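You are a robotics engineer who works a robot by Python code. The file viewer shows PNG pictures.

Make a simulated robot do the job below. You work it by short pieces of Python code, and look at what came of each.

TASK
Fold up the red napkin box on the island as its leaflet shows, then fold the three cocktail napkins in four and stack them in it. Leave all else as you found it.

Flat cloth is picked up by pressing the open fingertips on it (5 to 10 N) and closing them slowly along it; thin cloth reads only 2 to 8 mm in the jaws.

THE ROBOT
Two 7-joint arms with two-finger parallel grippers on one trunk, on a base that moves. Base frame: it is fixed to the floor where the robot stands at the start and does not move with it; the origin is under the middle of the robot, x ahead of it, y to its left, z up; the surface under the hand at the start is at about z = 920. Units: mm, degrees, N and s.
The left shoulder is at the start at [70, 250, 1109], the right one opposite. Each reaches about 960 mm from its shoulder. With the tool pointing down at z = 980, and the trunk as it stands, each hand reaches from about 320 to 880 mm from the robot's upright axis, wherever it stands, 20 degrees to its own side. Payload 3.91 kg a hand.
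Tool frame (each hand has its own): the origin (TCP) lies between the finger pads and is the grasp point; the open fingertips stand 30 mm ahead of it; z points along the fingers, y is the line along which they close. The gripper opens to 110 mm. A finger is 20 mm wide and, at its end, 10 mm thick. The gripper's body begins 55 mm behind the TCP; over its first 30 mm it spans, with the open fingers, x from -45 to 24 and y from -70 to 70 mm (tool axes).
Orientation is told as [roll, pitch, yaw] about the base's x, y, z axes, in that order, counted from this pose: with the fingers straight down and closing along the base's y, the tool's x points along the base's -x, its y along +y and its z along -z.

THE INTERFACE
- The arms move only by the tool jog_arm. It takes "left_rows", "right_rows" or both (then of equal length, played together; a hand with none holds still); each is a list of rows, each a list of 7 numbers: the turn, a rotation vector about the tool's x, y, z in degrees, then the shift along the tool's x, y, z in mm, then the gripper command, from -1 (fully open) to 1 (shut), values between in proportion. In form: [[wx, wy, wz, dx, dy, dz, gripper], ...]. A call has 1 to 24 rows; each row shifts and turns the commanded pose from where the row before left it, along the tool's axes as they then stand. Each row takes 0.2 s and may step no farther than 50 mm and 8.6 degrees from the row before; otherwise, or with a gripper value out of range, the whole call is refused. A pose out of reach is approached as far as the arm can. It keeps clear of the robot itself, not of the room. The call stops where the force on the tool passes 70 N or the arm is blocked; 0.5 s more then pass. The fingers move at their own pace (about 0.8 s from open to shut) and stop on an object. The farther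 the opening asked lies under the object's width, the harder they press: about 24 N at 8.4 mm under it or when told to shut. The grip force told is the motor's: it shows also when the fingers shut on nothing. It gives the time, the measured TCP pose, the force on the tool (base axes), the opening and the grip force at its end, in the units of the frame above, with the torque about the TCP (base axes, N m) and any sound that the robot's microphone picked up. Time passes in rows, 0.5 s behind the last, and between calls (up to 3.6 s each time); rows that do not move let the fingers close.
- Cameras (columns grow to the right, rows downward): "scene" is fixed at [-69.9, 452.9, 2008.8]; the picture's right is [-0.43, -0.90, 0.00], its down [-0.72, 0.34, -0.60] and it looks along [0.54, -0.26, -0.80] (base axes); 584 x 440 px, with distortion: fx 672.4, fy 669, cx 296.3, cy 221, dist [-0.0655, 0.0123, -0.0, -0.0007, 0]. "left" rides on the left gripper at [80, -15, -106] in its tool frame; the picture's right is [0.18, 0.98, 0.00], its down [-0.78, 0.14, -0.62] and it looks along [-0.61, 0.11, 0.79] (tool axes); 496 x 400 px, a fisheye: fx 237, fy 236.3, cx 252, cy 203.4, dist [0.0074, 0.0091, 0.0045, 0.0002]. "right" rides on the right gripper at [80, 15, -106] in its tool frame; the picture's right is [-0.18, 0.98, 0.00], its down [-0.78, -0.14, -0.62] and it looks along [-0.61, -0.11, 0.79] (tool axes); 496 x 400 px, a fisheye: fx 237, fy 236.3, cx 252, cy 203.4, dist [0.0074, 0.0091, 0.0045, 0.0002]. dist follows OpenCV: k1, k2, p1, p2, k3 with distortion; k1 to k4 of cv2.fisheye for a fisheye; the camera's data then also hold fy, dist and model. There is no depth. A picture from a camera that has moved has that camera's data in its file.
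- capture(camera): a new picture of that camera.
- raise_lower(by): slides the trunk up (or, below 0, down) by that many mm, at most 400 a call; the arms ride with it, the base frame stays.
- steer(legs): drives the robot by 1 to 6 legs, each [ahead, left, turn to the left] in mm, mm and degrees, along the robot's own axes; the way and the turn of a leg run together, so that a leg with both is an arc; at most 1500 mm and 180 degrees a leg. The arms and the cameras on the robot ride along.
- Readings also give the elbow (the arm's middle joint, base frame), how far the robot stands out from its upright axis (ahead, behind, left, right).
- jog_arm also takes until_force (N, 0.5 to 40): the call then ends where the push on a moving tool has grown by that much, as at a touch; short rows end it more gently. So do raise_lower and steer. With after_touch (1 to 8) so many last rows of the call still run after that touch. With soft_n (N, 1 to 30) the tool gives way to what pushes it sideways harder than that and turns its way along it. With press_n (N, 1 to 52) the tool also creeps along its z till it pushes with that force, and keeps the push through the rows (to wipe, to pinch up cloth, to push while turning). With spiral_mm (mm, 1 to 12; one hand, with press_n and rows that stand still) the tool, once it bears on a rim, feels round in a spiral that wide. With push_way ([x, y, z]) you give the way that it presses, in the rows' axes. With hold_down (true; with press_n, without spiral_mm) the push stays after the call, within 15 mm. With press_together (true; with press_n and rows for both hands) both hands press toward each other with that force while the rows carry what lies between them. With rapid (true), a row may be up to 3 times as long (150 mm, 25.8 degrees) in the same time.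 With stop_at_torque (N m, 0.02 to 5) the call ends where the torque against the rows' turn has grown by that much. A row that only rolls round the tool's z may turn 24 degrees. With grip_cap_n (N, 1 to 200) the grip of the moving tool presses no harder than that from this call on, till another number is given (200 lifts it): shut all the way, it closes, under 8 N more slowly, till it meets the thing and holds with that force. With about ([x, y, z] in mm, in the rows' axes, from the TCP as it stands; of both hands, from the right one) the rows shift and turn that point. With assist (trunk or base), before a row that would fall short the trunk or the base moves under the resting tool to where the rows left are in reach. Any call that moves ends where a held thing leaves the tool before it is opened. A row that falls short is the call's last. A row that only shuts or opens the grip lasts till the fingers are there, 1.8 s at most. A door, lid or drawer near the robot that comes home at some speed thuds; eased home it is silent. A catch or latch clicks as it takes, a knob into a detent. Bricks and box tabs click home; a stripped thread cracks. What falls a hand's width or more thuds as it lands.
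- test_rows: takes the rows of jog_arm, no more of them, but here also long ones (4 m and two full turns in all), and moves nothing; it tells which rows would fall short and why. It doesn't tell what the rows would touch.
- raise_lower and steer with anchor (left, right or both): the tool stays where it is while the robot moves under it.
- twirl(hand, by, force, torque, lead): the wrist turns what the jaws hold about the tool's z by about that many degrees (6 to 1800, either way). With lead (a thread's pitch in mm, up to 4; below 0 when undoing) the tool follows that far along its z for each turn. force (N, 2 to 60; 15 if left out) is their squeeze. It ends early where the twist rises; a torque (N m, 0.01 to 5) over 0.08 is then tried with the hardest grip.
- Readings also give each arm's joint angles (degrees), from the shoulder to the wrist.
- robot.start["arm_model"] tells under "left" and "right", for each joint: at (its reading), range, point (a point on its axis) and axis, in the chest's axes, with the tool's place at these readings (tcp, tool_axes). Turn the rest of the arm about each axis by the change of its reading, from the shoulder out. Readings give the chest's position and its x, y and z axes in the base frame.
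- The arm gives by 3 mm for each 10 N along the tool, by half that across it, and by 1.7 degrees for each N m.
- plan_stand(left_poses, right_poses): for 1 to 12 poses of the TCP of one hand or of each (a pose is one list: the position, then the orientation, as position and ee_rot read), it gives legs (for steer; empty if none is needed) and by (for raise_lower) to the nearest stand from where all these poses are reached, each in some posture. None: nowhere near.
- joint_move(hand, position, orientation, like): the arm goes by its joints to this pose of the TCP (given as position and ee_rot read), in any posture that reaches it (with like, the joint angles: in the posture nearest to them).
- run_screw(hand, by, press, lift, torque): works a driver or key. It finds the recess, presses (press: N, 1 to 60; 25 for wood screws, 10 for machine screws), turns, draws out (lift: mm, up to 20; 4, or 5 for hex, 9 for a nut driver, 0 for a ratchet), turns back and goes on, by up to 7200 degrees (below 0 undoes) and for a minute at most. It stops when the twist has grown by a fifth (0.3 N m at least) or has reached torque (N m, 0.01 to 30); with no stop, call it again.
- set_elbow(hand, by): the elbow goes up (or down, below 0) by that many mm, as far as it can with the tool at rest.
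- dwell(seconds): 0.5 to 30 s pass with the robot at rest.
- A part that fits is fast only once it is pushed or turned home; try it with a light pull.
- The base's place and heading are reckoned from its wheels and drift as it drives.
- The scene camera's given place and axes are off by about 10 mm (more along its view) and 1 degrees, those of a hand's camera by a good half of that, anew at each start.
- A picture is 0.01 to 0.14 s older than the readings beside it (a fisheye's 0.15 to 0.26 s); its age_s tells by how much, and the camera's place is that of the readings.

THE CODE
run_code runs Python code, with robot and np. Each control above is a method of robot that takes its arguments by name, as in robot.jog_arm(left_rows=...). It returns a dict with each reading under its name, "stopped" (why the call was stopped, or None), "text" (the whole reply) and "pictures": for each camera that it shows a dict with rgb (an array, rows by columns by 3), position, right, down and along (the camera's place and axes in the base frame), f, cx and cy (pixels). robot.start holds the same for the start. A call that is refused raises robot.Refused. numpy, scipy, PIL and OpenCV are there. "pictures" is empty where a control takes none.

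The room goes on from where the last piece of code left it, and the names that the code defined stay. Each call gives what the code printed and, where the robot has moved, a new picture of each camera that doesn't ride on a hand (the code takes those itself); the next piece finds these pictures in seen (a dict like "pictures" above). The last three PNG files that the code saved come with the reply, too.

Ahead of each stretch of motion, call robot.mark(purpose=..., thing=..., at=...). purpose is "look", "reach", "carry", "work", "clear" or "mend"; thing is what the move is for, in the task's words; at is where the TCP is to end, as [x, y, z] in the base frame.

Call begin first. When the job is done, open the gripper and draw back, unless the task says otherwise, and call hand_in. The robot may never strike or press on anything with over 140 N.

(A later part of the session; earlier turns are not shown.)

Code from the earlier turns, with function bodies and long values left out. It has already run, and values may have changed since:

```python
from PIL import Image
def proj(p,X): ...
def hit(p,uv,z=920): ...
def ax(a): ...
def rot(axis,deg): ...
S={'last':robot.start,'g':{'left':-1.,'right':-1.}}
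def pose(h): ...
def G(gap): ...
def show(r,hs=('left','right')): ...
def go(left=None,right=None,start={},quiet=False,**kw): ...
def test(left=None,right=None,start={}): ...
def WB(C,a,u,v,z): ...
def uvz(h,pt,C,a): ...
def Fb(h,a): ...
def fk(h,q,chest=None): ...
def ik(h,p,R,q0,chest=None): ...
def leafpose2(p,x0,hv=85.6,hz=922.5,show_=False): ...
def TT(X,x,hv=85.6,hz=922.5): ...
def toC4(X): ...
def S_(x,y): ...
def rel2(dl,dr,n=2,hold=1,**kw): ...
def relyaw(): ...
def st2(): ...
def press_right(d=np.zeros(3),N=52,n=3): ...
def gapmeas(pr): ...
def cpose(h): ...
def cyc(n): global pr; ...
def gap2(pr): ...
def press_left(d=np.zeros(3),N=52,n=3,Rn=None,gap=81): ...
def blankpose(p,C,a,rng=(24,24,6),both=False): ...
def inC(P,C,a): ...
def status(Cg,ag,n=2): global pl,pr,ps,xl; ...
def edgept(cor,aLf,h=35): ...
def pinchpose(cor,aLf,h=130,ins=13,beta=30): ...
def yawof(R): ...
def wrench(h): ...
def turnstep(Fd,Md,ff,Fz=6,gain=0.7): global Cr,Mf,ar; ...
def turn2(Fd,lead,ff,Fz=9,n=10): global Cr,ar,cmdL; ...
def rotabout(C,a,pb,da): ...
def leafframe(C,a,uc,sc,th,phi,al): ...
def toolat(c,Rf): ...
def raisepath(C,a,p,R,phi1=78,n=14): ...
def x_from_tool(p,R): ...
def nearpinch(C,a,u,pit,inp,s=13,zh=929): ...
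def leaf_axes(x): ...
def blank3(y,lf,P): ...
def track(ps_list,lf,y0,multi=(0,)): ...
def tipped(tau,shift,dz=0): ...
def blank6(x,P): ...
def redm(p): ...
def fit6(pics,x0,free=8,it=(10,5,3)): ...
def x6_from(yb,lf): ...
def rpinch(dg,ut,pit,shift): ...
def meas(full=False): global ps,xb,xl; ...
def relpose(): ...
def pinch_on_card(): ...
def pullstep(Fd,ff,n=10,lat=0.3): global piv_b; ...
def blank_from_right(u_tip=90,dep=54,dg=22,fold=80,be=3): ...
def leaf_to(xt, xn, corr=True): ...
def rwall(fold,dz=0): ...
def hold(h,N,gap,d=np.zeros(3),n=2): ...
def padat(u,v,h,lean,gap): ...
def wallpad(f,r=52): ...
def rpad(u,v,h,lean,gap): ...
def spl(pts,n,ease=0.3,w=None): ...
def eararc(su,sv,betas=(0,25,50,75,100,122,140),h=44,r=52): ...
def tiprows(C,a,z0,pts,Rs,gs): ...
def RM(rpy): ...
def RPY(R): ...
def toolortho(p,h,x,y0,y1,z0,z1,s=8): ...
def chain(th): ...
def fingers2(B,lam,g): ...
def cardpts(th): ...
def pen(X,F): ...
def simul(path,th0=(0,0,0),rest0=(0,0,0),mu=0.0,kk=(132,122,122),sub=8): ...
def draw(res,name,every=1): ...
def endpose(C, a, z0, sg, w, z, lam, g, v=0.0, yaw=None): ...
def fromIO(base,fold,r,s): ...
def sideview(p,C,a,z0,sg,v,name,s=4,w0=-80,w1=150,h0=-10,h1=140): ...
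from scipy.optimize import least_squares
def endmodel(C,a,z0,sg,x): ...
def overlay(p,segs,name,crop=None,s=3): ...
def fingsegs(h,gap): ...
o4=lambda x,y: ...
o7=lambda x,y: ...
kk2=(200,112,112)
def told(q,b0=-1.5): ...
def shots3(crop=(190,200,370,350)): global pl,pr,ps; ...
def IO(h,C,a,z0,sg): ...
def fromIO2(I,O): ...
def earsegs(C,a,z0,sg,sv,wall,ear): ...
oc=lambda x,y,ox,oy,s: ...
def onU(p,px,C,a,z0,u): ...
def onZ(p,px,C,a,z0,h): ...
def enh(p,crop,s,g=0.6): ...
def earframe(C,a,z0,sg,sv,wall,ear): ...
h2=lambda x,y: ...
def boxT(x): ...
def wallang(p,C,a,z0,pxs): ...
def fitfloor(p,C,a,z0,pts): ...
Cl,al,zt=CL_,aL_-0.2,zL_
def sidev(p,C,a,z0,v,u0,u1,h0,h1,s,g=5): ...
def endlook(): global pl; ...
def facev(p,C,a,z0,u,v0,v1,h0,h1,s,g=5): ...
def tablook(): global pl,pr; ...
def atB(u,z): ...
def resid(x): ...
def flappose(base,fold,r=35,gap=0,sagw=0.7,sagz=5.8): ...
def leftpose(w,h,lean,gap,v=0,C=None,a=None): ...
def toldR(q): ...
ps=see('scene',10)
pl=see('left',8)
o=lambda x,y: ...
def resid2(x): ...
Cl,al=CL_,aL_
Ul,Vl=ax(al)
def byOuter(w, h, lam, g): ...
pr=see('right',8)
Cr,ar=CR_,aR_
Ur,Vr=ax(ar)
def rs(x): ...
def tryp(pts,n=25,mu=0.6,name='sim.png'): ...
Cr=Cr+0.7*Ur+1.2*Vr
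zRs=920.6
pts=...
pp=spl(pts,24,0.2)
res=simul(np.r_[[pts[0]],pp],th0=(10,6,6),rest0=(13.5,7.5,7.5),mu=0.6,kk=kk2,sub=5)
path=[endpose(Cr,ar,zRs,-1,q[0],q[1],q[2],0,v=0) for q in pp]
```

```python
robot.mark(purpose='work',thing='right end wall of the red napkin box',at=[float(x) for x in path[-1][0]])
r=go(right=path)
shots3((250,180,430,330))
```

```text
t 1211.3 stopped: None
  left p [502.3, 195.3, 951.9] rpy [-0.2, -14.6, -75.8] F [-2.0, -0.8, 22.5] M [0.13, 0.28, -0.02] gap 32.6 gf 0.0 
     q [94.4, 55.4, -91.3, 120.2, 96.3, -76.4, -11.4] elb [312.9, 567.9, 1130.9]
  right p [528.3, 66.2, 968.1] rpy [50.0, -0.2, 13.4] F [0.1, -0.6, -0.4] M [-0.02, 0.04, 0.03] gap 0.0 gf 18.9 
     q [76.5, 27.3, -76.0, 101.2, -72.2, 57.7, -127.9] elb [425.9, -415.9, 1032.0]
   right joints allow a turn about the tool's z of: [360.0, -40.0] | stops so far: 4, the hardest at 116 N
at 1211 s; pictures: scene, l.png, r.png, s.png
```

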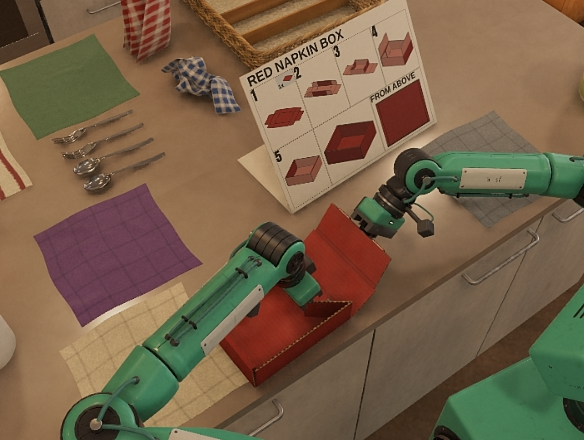

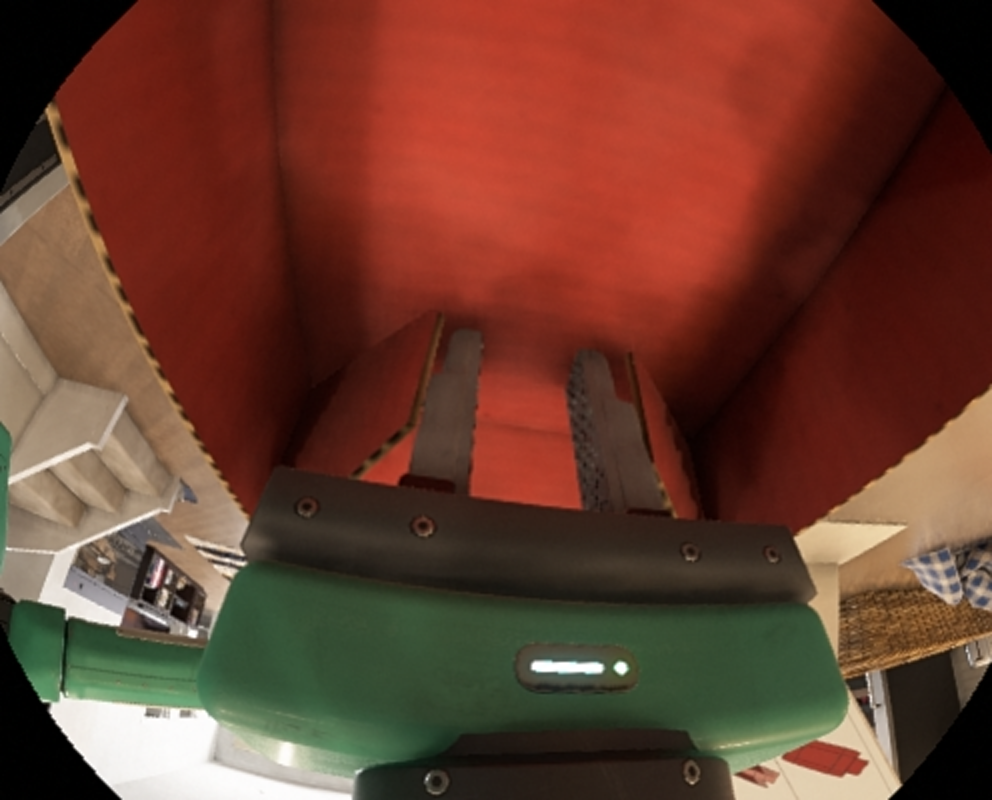

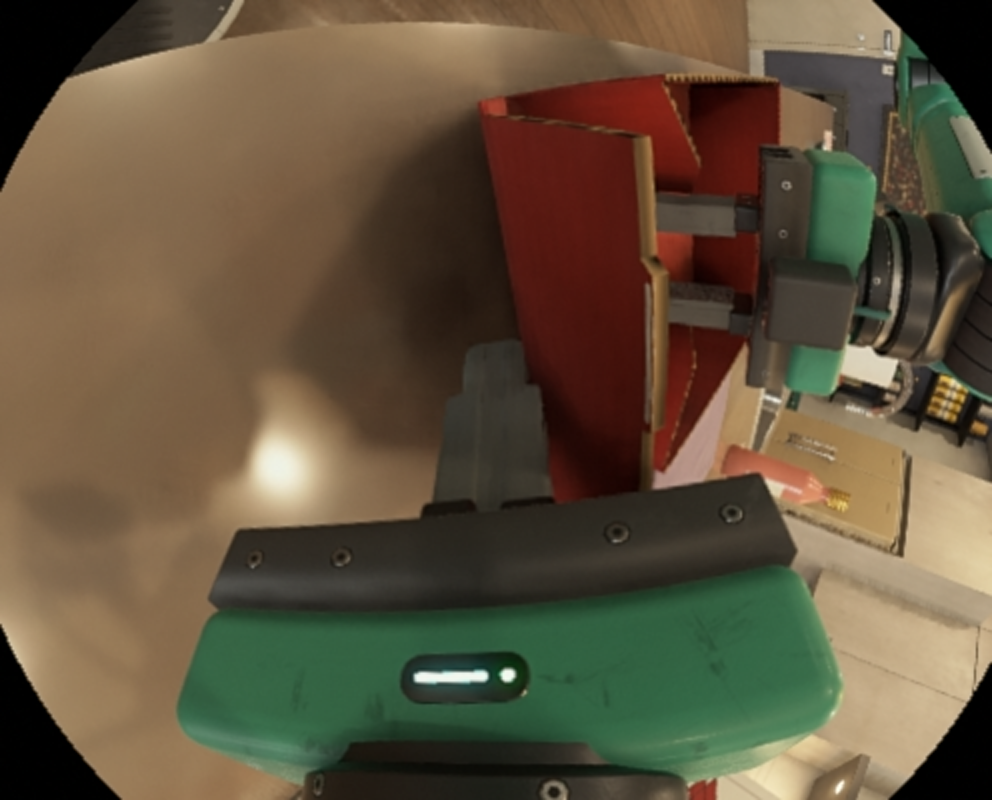

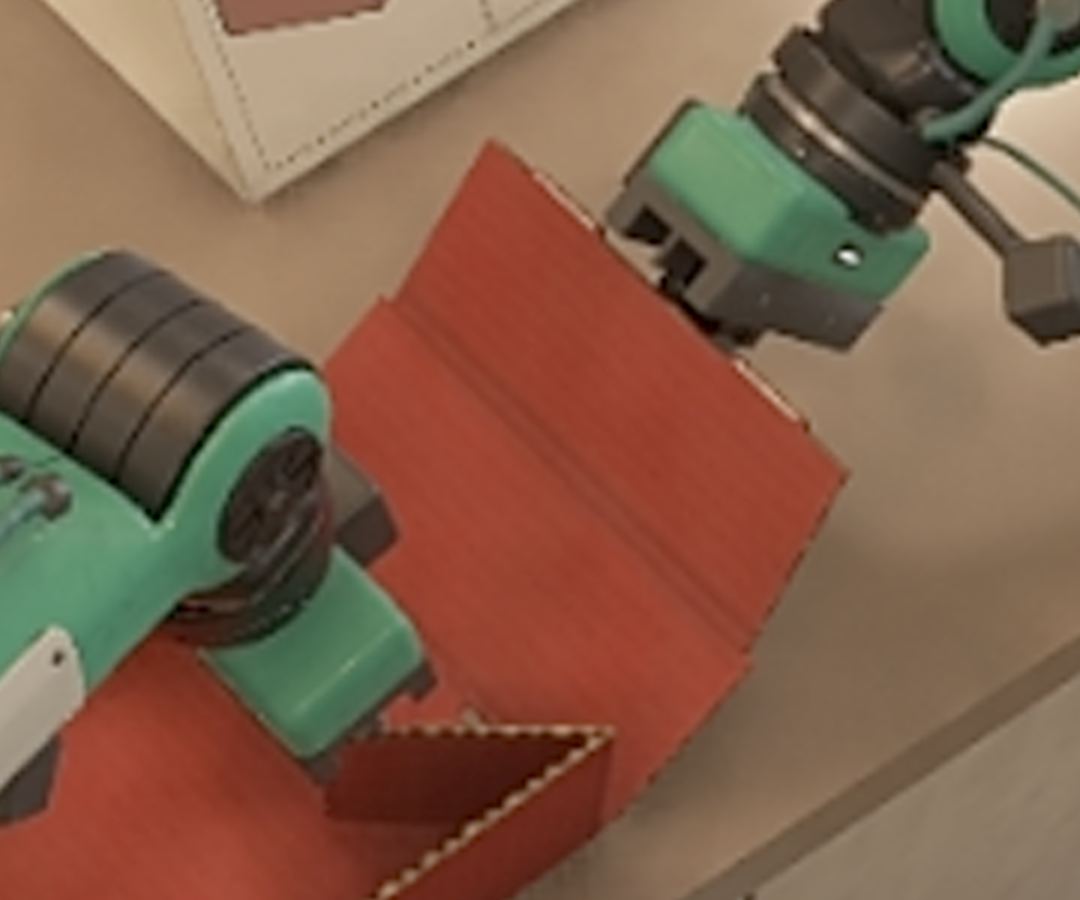

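```python
def fitend(p,obs,x0,C=None,a=None,z0=None,prior=0.25,extra=[]):
    C=Cr if C is None else C; a=ar if a is None else a; z0=zRs if z0 is None else z0
    U_,V_=ax(a)
    def rs(x):
        du,dv,dz,b,t=x; C2=C+du*U_+dv*V_
        P=chain(np.radians([b,t/2,t/2])); f=np.radians(b+t); d=np.array([np.cos(f),np.sin(f)])
        pts=[WB(C2,a,-(107.4+(P[i]+e*d)[0]),v,z0+dz+(P[i]+e*d)[1]) for (i,v,e),_ in obs]+[WB(C2,a,u,v,z0+dz+h) for (u,v,h),_ in extra]
        return np.r_[(proj(p,np.array(pts))-np.array([q for _,q in obs+extra])).ravel(),prior*x[:3]]
    s=least_squares(rs,[0,0,0,*x0]); print('du dv dz base fold',np.round(s.x,1),'res',np.round(np.abs(s.fun).max(),1)); return s.x
x=fitend(pr,[((1,-86.5,0),h2(483,101)),((3,-79.5,0),h2(643,137)),((3,-60,3.3),h2(662,270)),((3,-30,3.3),h2(660,426))],(36,20))
segs,W,P=endmodel(Cr+x[0]*Ur+x[1]*Vr,ar,zRs+x[2],-1,[0,0,0,x[3],x[4]/2,x[4]/2]); print(np.round(P,1))
overlay(pr,segs,'o.png',(200,20,420,260),4)
```

```text
du dv dz base fold [ 0.3 -0.6 -0.3 36.6 23.8] res 0.4
[[  0.    1.5]
 [ 53.5  41.2]
 [ 58.8  47.2]
 [ 90.8 103.4]]
at 1211 s; pictures: o.png
```

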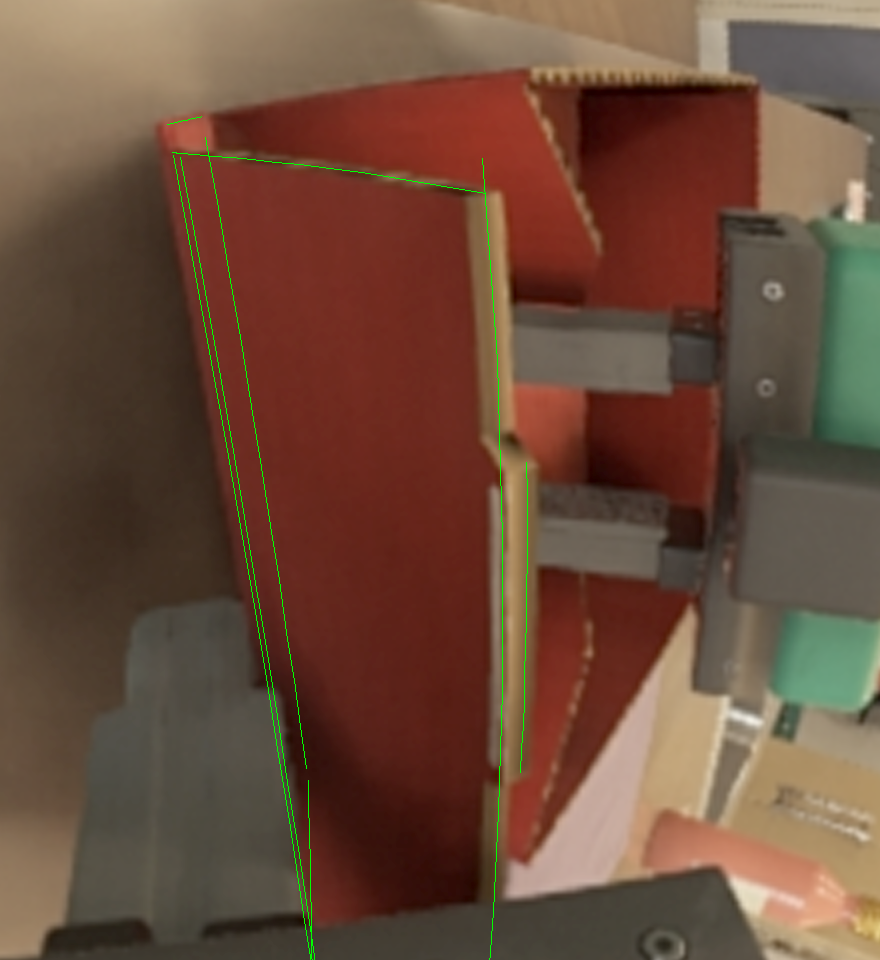

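```python
def onwall(th,s=60): t=np.radians(th); return (s*np.cos(t)+1.5*np.sin(t),1.5+s*np.sin(t)-1.5*np.cos(t))
up_=[(*onwall(t),50,0) for t in 37+(88-37)*np.array([.08,.2,.34,.48,.62,.75,.86,.95,1.0,1.0])]
back=spl([(*onwall(88),50,0),(32,65,49,8),(66,76,46,32),(97,93,43,56)],13,0.6)
pp=np.r_[up_,back]
path=[endpose(Cr,ar,zRs,-1,q[0],q[1],q[2],max(q[3],0),v=0) for q in pp]
test(right=path)
robot.mark(purpose='work',thing='right end wall of the red napkin box',at=[float(x) for x in path[-1][0]])
r=go(right=path)
shots3((250,180,430,330))
```

```text
every row is in reach
t 1216.3 stopped: None
  left p [502.4, 195.3, 951.9] rpy [-0.1, -14.6, -75.8] F [-1.7, 0.1, 22.5] M [0.12, 0.27, -0.02] gap 32.8 gf 0.0 
     q [94.5, 55.4, -91.3, 120.1, 96.3, -76.4, -11.4] elb [312.9, 567.9, 1130.9]
  right p [543.3, 0.9, 1010.3] rpy [43.0, 0.2, 12.8] F [0.4, -0.3, 0.7] M [-0.02, 0.03, 0.01] gap 56.0 gf 0.1 
     q [83.3, 33.2, -75.4, 101.9, -68.0, 66.7, -127.9] elb [413.1, -453.0, 1076.0]
   right joints allow a turn about the tool's z of: [360.0, -40.0] | stops so far: 4, the hardest at 116 N
at 1216 s; pictures: scene, l.png, r.png, s.png
```

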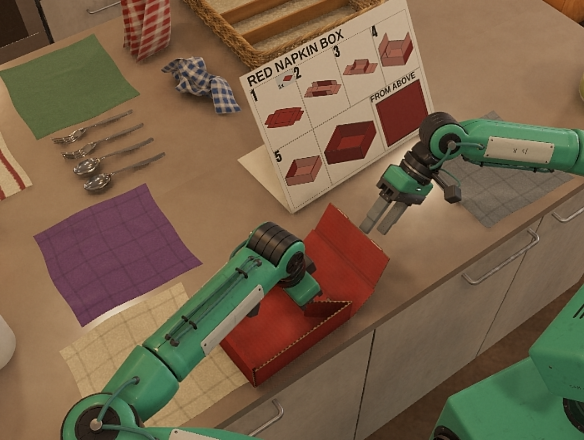

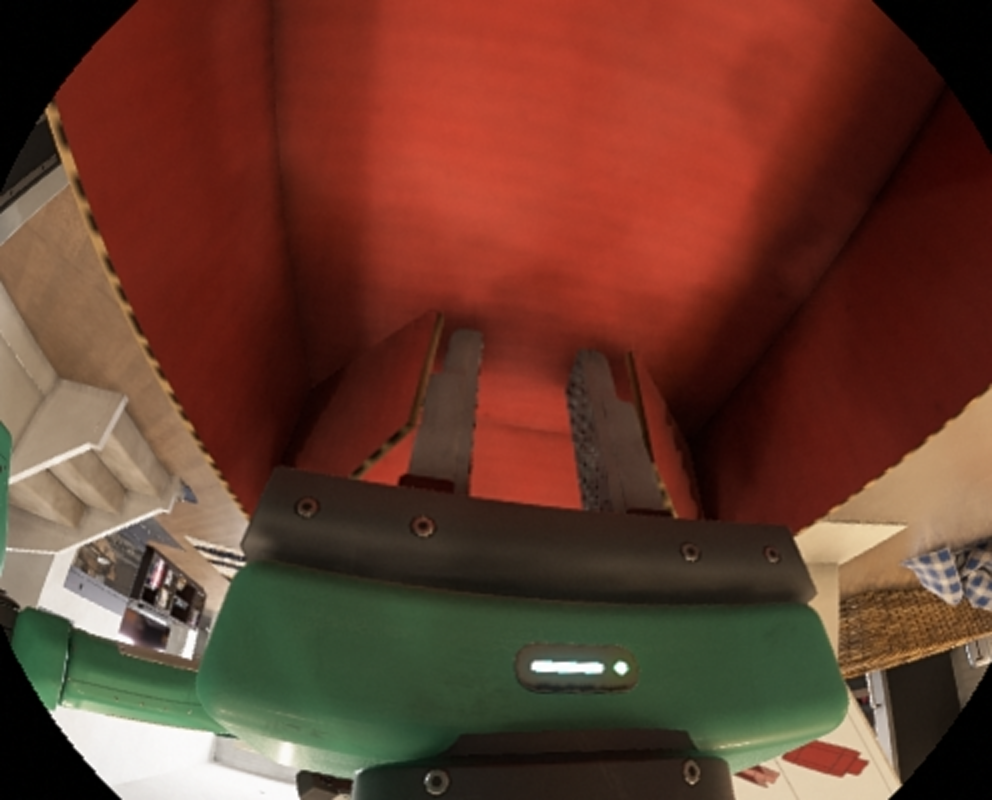

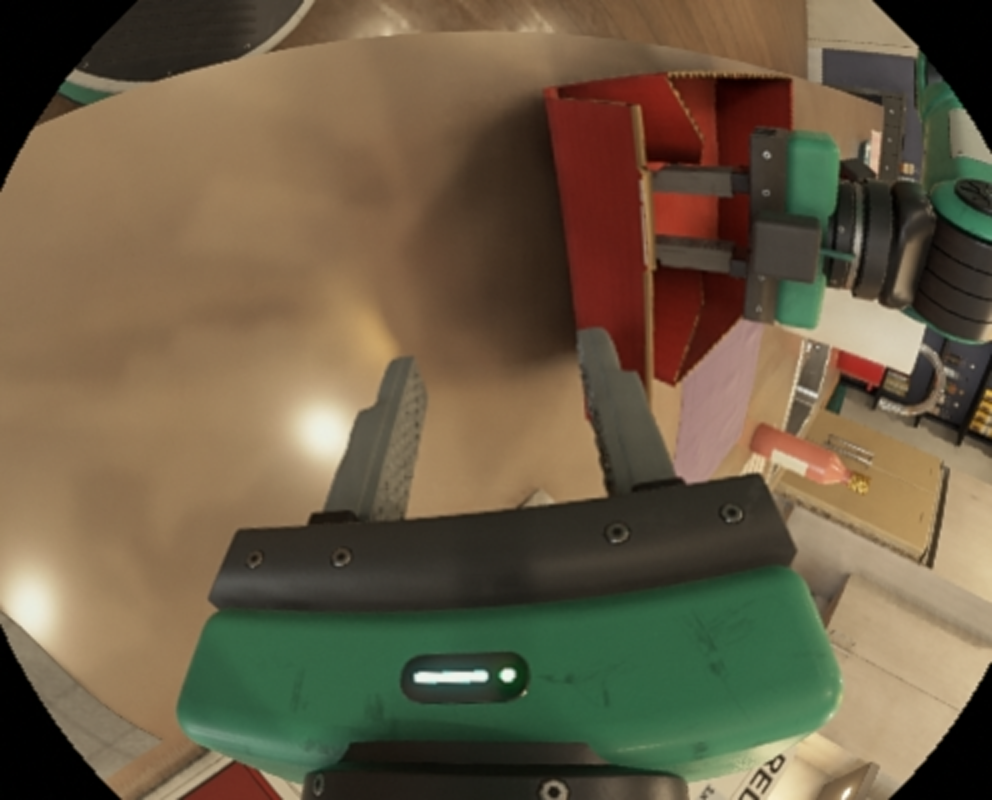

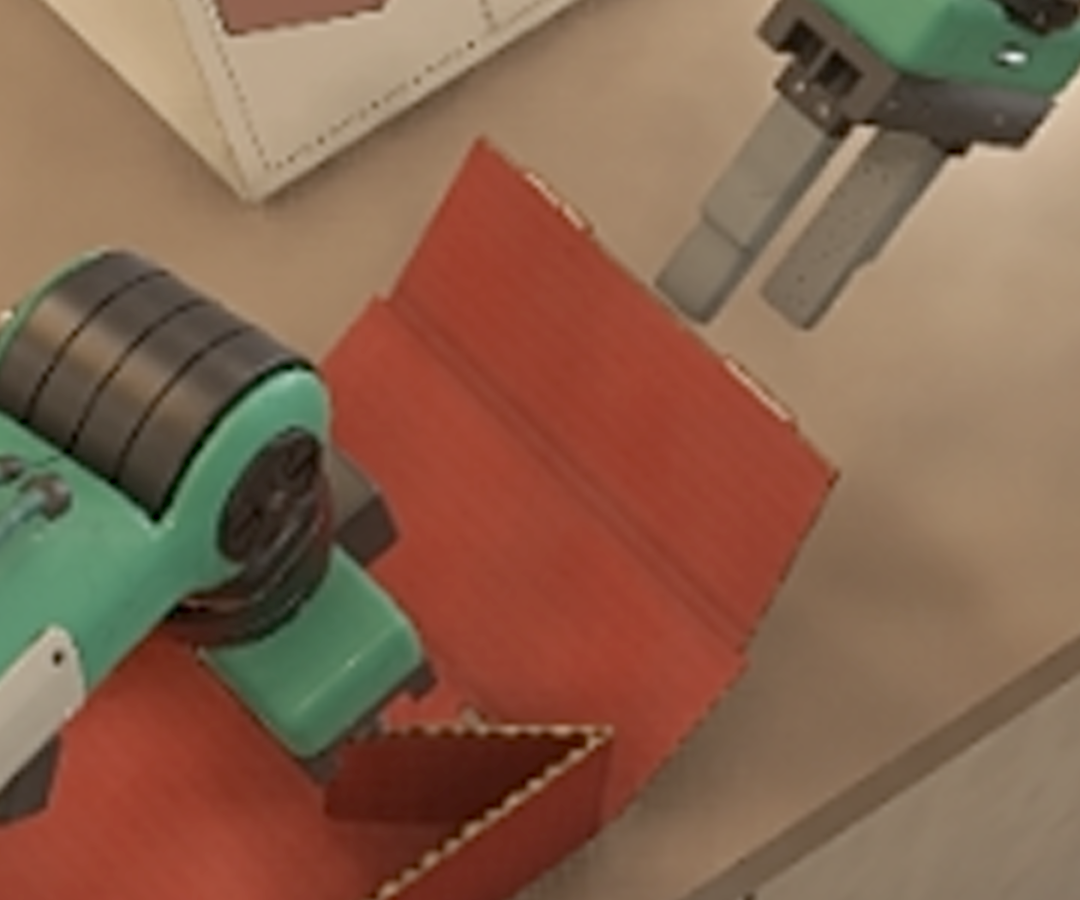

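```python
x=fitend(pr,[((1,-86.5,0),h2(548,88)),((3,-79.5,0),h2(636,106)),((3,-60,3.3),h2(646,172)),((3,-30,3.3),h2(651,266))],(38,22))
p,R=pose('left'); pw=[float(v) for v in R.T@np.array([0,0,-1.])]
robot.mark(purpose='clear',thing='right ears of the red napkin box',at=[float(v) for v in p])
rows=[[0,0,0,0,0,0,G(g)] for g in (28,22,15,8,0,0,0)]
r=robot.jog_arm(left_rows=rows,press_n=12,push_way=pw,hold_down=True); S['last']=r; S['g']['left']=1.0; show(r)
shots3((220,180,400,330))
```

```text
du dv dz base fold [ 0.1 -0.8 -0.2 38.5 23.6] res 0.9
t 1217.5 stopped: stopped in row 2 (left hand): the held thing left the tool; the commanded pose is now the measured one
  left p [502.9, 195.8, 952.5] rpy [-0.4, -14.8, -75.7] F [0.3, 0.1, 3.8] M [0.09, 0.2, -0.11] gap 19.8 gf 0.0 
     q [94.5, 55.6, -91.0, 120.3, 96.6, -76.6, -11.4] elb [311.9, 569.2, 1130.0]
  right p [544.1, 1.6, 1010.0] rpy [43.0, 0.3, 12.8] F [0.6, -0.2, 0.7] M [-0.03, 0.05, 0.01] gap 56.0 gf 0.1 
     q [83.4, 33.3, -75.4, 102.1, -68.0, 66.6, -127.7] elb [412.9, -453.0, 1077.2]
   left joints allow a turn about the tool's z of: [160.0, -180.0] | stops so far: 4, the hardest at 116 N | stopped in row 2 (left hand): the held thing left the tool; the commanded pose is now the measured one
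at 1218 s; pictures: scene, l.png, r.png, s.png
```

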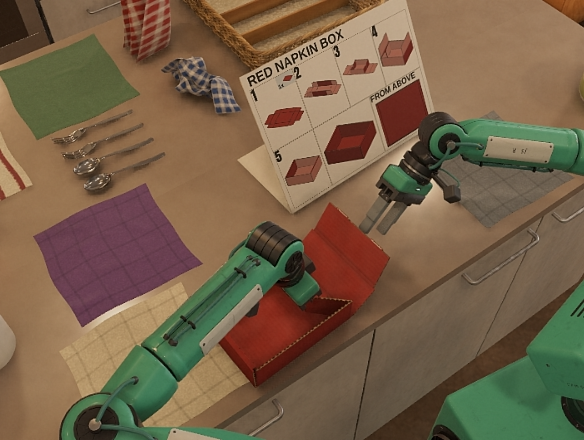

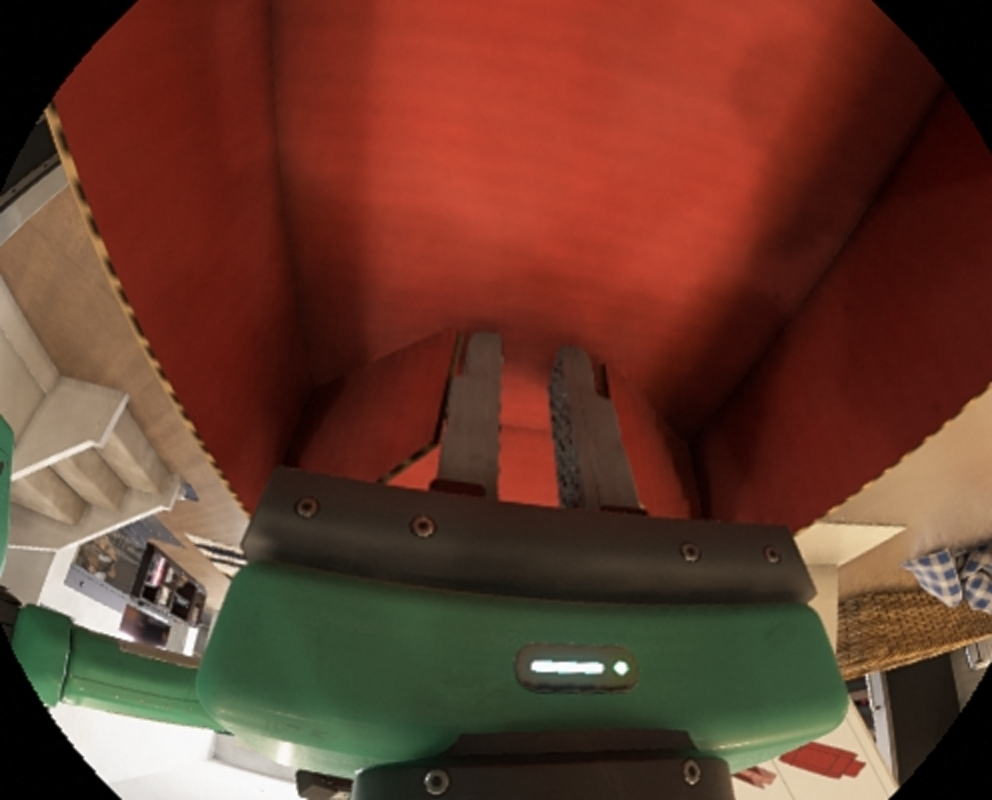

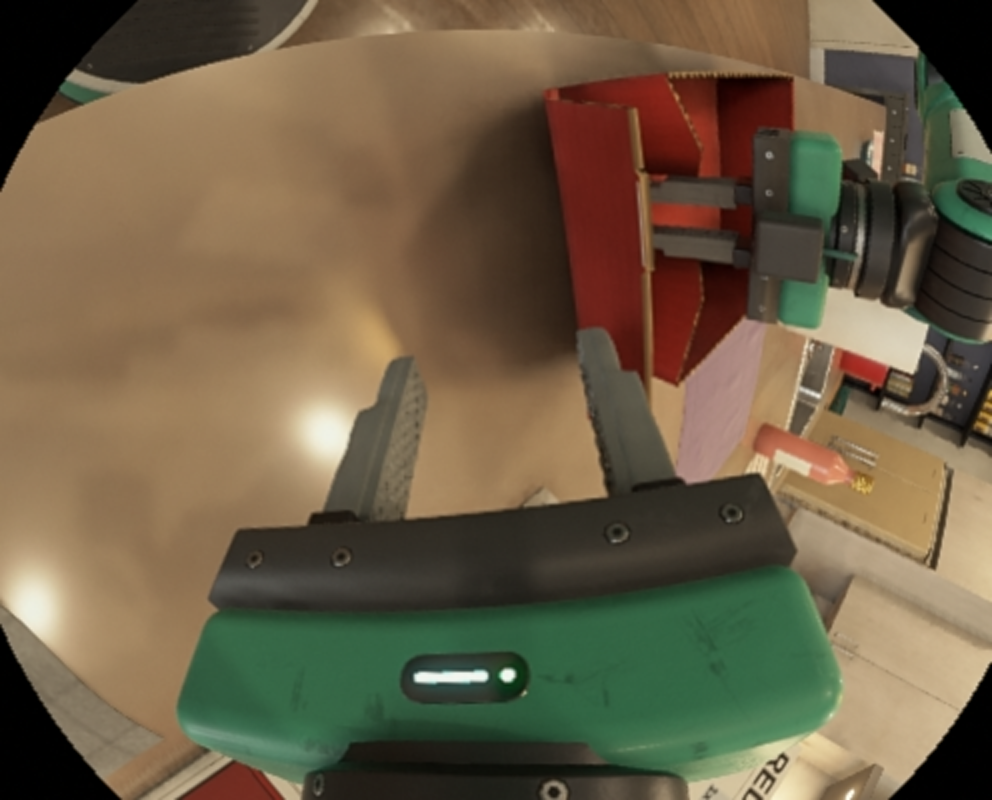

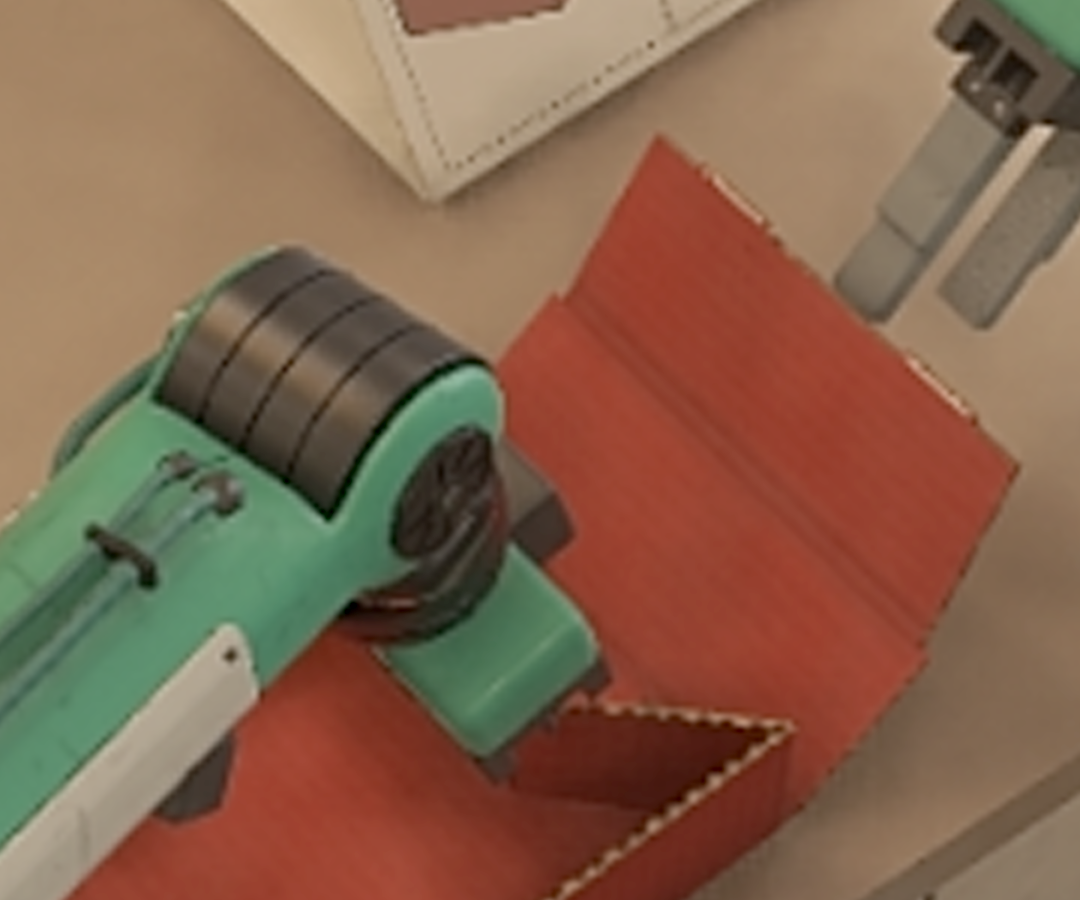

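```python
rows=[[0,0,0,0,0,0,G(g)] for g in (20,20,12,4,0,0,0)]
r=robot.jog_arm(left_rows=rows,press_n=9,push_way=pw,hold_down=True); S['last']=r; S['g']['left']=1.0; show(r)
shots3((220,180,400,330))
```

```text
t 1220.0 stopped: None
  left p [502.5, 195.6, 952.3] rpy [-0.3, -14.9, -75.8] F [-0.7, 0.6, 9.2] M [0.13, 0.21, -0.04] gap 0.0 gf 18.7 
     q [94.3, 55.6, -90.9, 120.3, 96.4, -76.4, -11.4] elb [311.9, 569.2, 1130.0]
  right p [543.6, 1.4, 1009.9] rpy [43.0, 0.2, 12.8] F [0.8, -0.4, 0.4] M [0.03, 0.08, 0.04] gap 56.0 gf 0.0 
     q [83.3, 33.2, -75.4, 102.0, -68.0, 66.6, -127.8] elb [413.1, -453.0, 1075.9]
   left joints allow a turn about the tool's z of: [160.0, -180.0] | stops so far: 4, the hardest at 116 N
at 1220 s; pictures: scene, l.png, r.png, s.png
```

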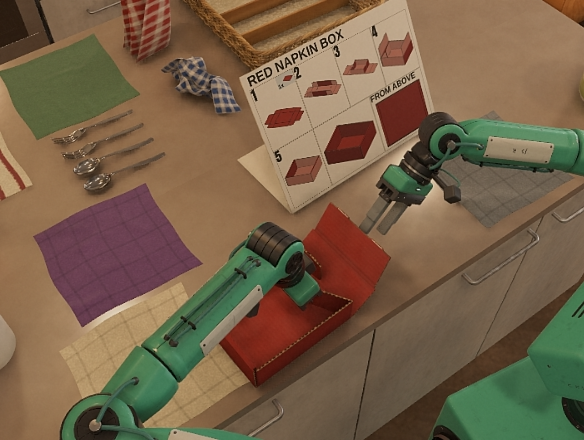

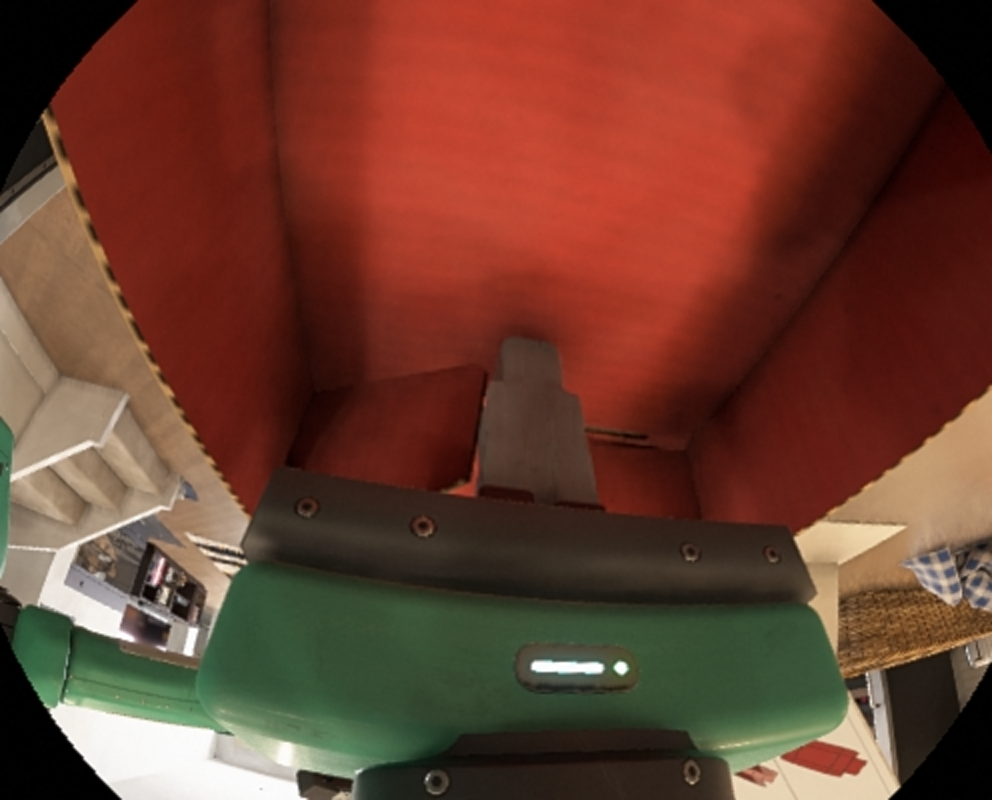

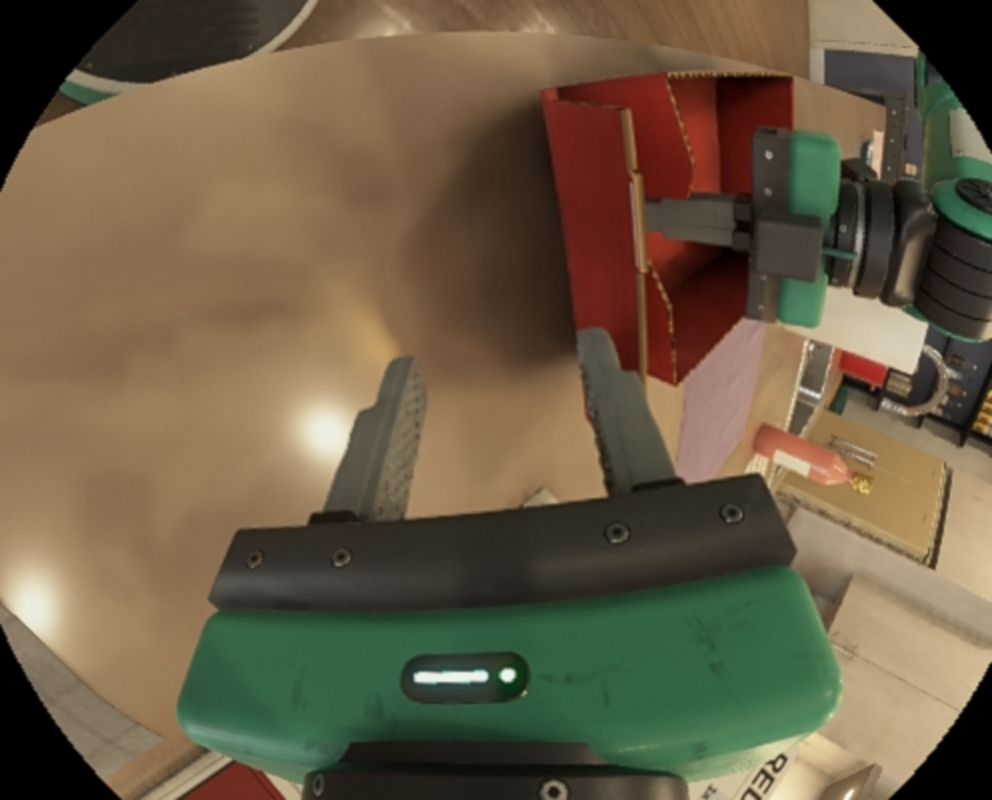

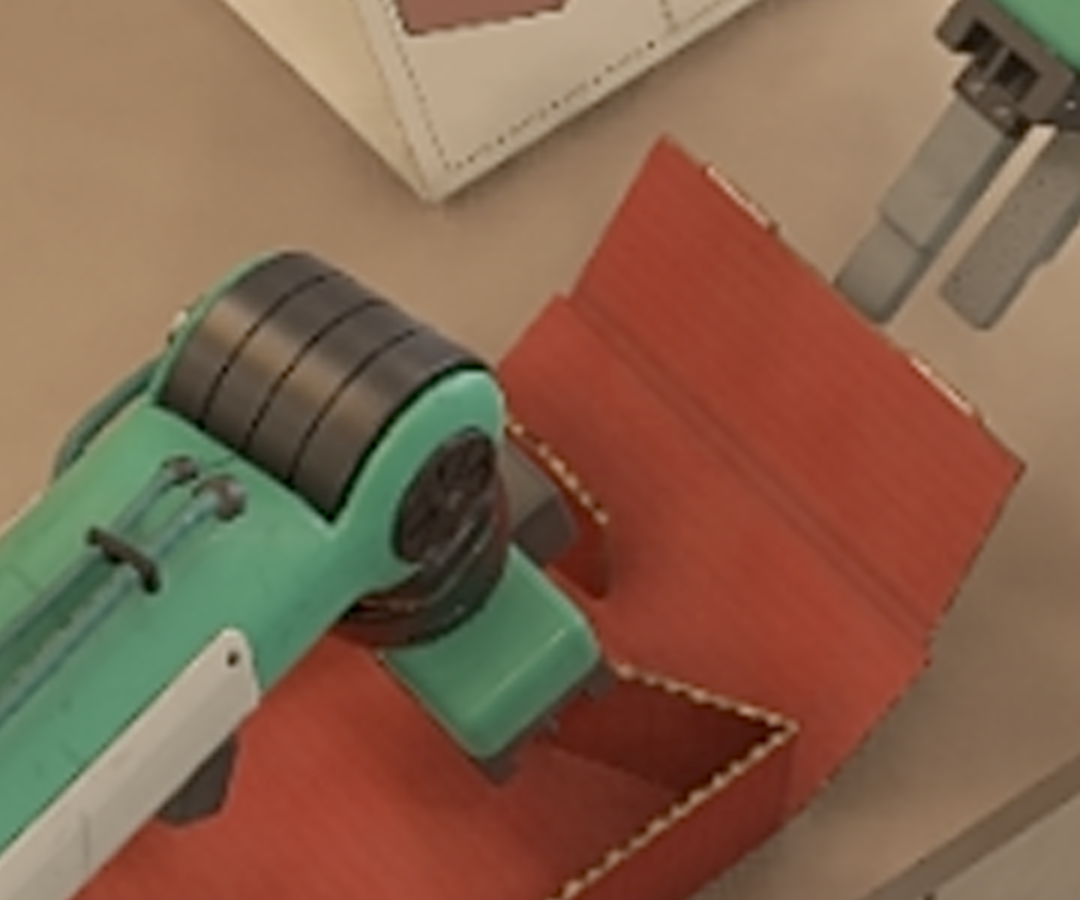

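```python
im=enh(pl,(140,140,380,270),5,0.5); Image.fromarray(im).save('o.png')
print(uvz('left',np.array([0,0,30]),Cl,al),zt)
for q in [(315,390),(689,451),(597,432),(647,438),(484,367)]:
    X=hit(pl,h2(*q),zt+3); X=np.ravel(X); print(q,np.round([(X-Cl)@Ul,(X-Cl)@Vl],1))
segs=[(WB(Cl,al,-104,sv*83,zt+3),WB(Cl,al,60,sv*83,zt+3)) for sv in (-1,1)]+[(WB(Cl,al,-100.7,30,zt+3),WB(Cl,al,-100.7,60,zt+3))]
overlay(pl,segs,'o2.png',(100,0,440,280),3)
```

```text
[-62.08   0.28 923.31] 916.9712474844658
(315, 390) [-103.2  -83.3]
(689, 451) [-106.7   87.8]
(597, 432) [-102.4   39.7]
(647, 438) [-101.4   63.2]
(484, 367) [-72.7 -13.9]
at 1220 s; pictures: o.png, o2.png
```

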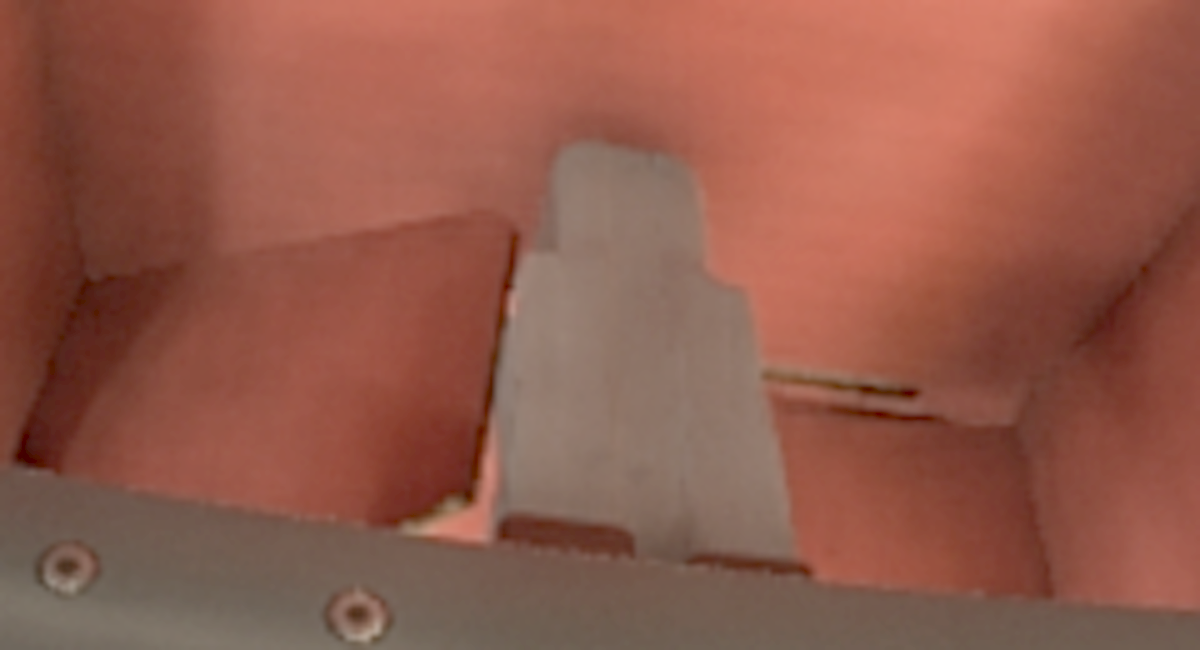

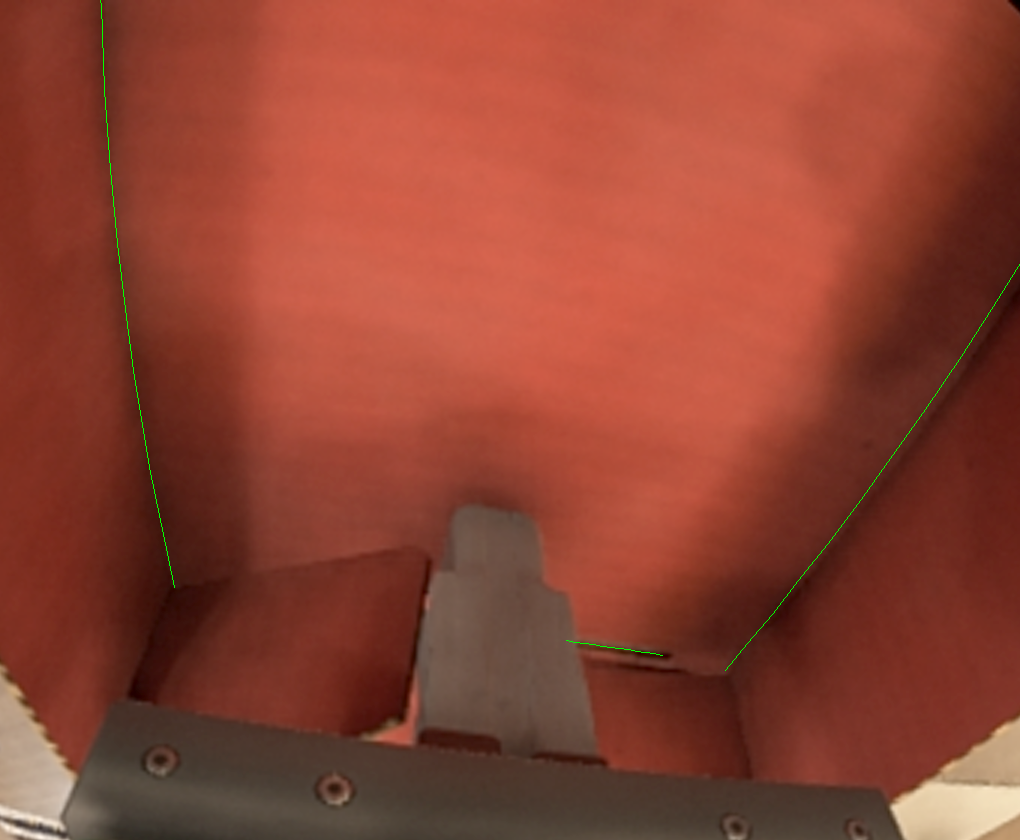

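```python
p,R=pose('left'); piv=p+R@np.array([0,8,30])
path=[]
for t in (1.5,3.5,5.5,6.5,6.5):
    Q=rot(Ul,t); path.append((piv+Q@(p-piv),Q@R,1.0))
pw=[float(v) for v in (rot(Ul,3)@R).T@np.array([0,0,-1.])]
r=go(left=path,press_n=9,push_way=pw,hold_down=True)
shots3((220,180,400,330))
```

```text
t 1221.2 stopped: None
  left p [506.0, 196.2, 952.0] rpy [-6.9, -14.6, -74.0] F [0.9, -0.8, 8.4] M [0.14, 0.12, -0.09] gap 0.0 gf 19.4 
     q [93.4, 54.6, -90.2, 116.2, 102.7, -78.7, -14.1] elb [318.0, 564.0, 1126.1]
  right p [543.8, 1.2, 1009.8] rpy [43.0, 0.3, 12.8] F [0.7, -0.2, 0.5] M [-0.01, 0.06, 0.03] gap 56.0 gf 0.1 
     q [83.3, 33.3, -75.4, 102.0, -68.0, 66.6, -127.7] elb [413.1, -453.0, 1076.8]
   left joints allow a turn about the tool's z of: [160.0, -190.0] | stops so far: 4, the hardest at 116 N
at 1221 s; pictures: scene, l.png, r.png, s.png
```

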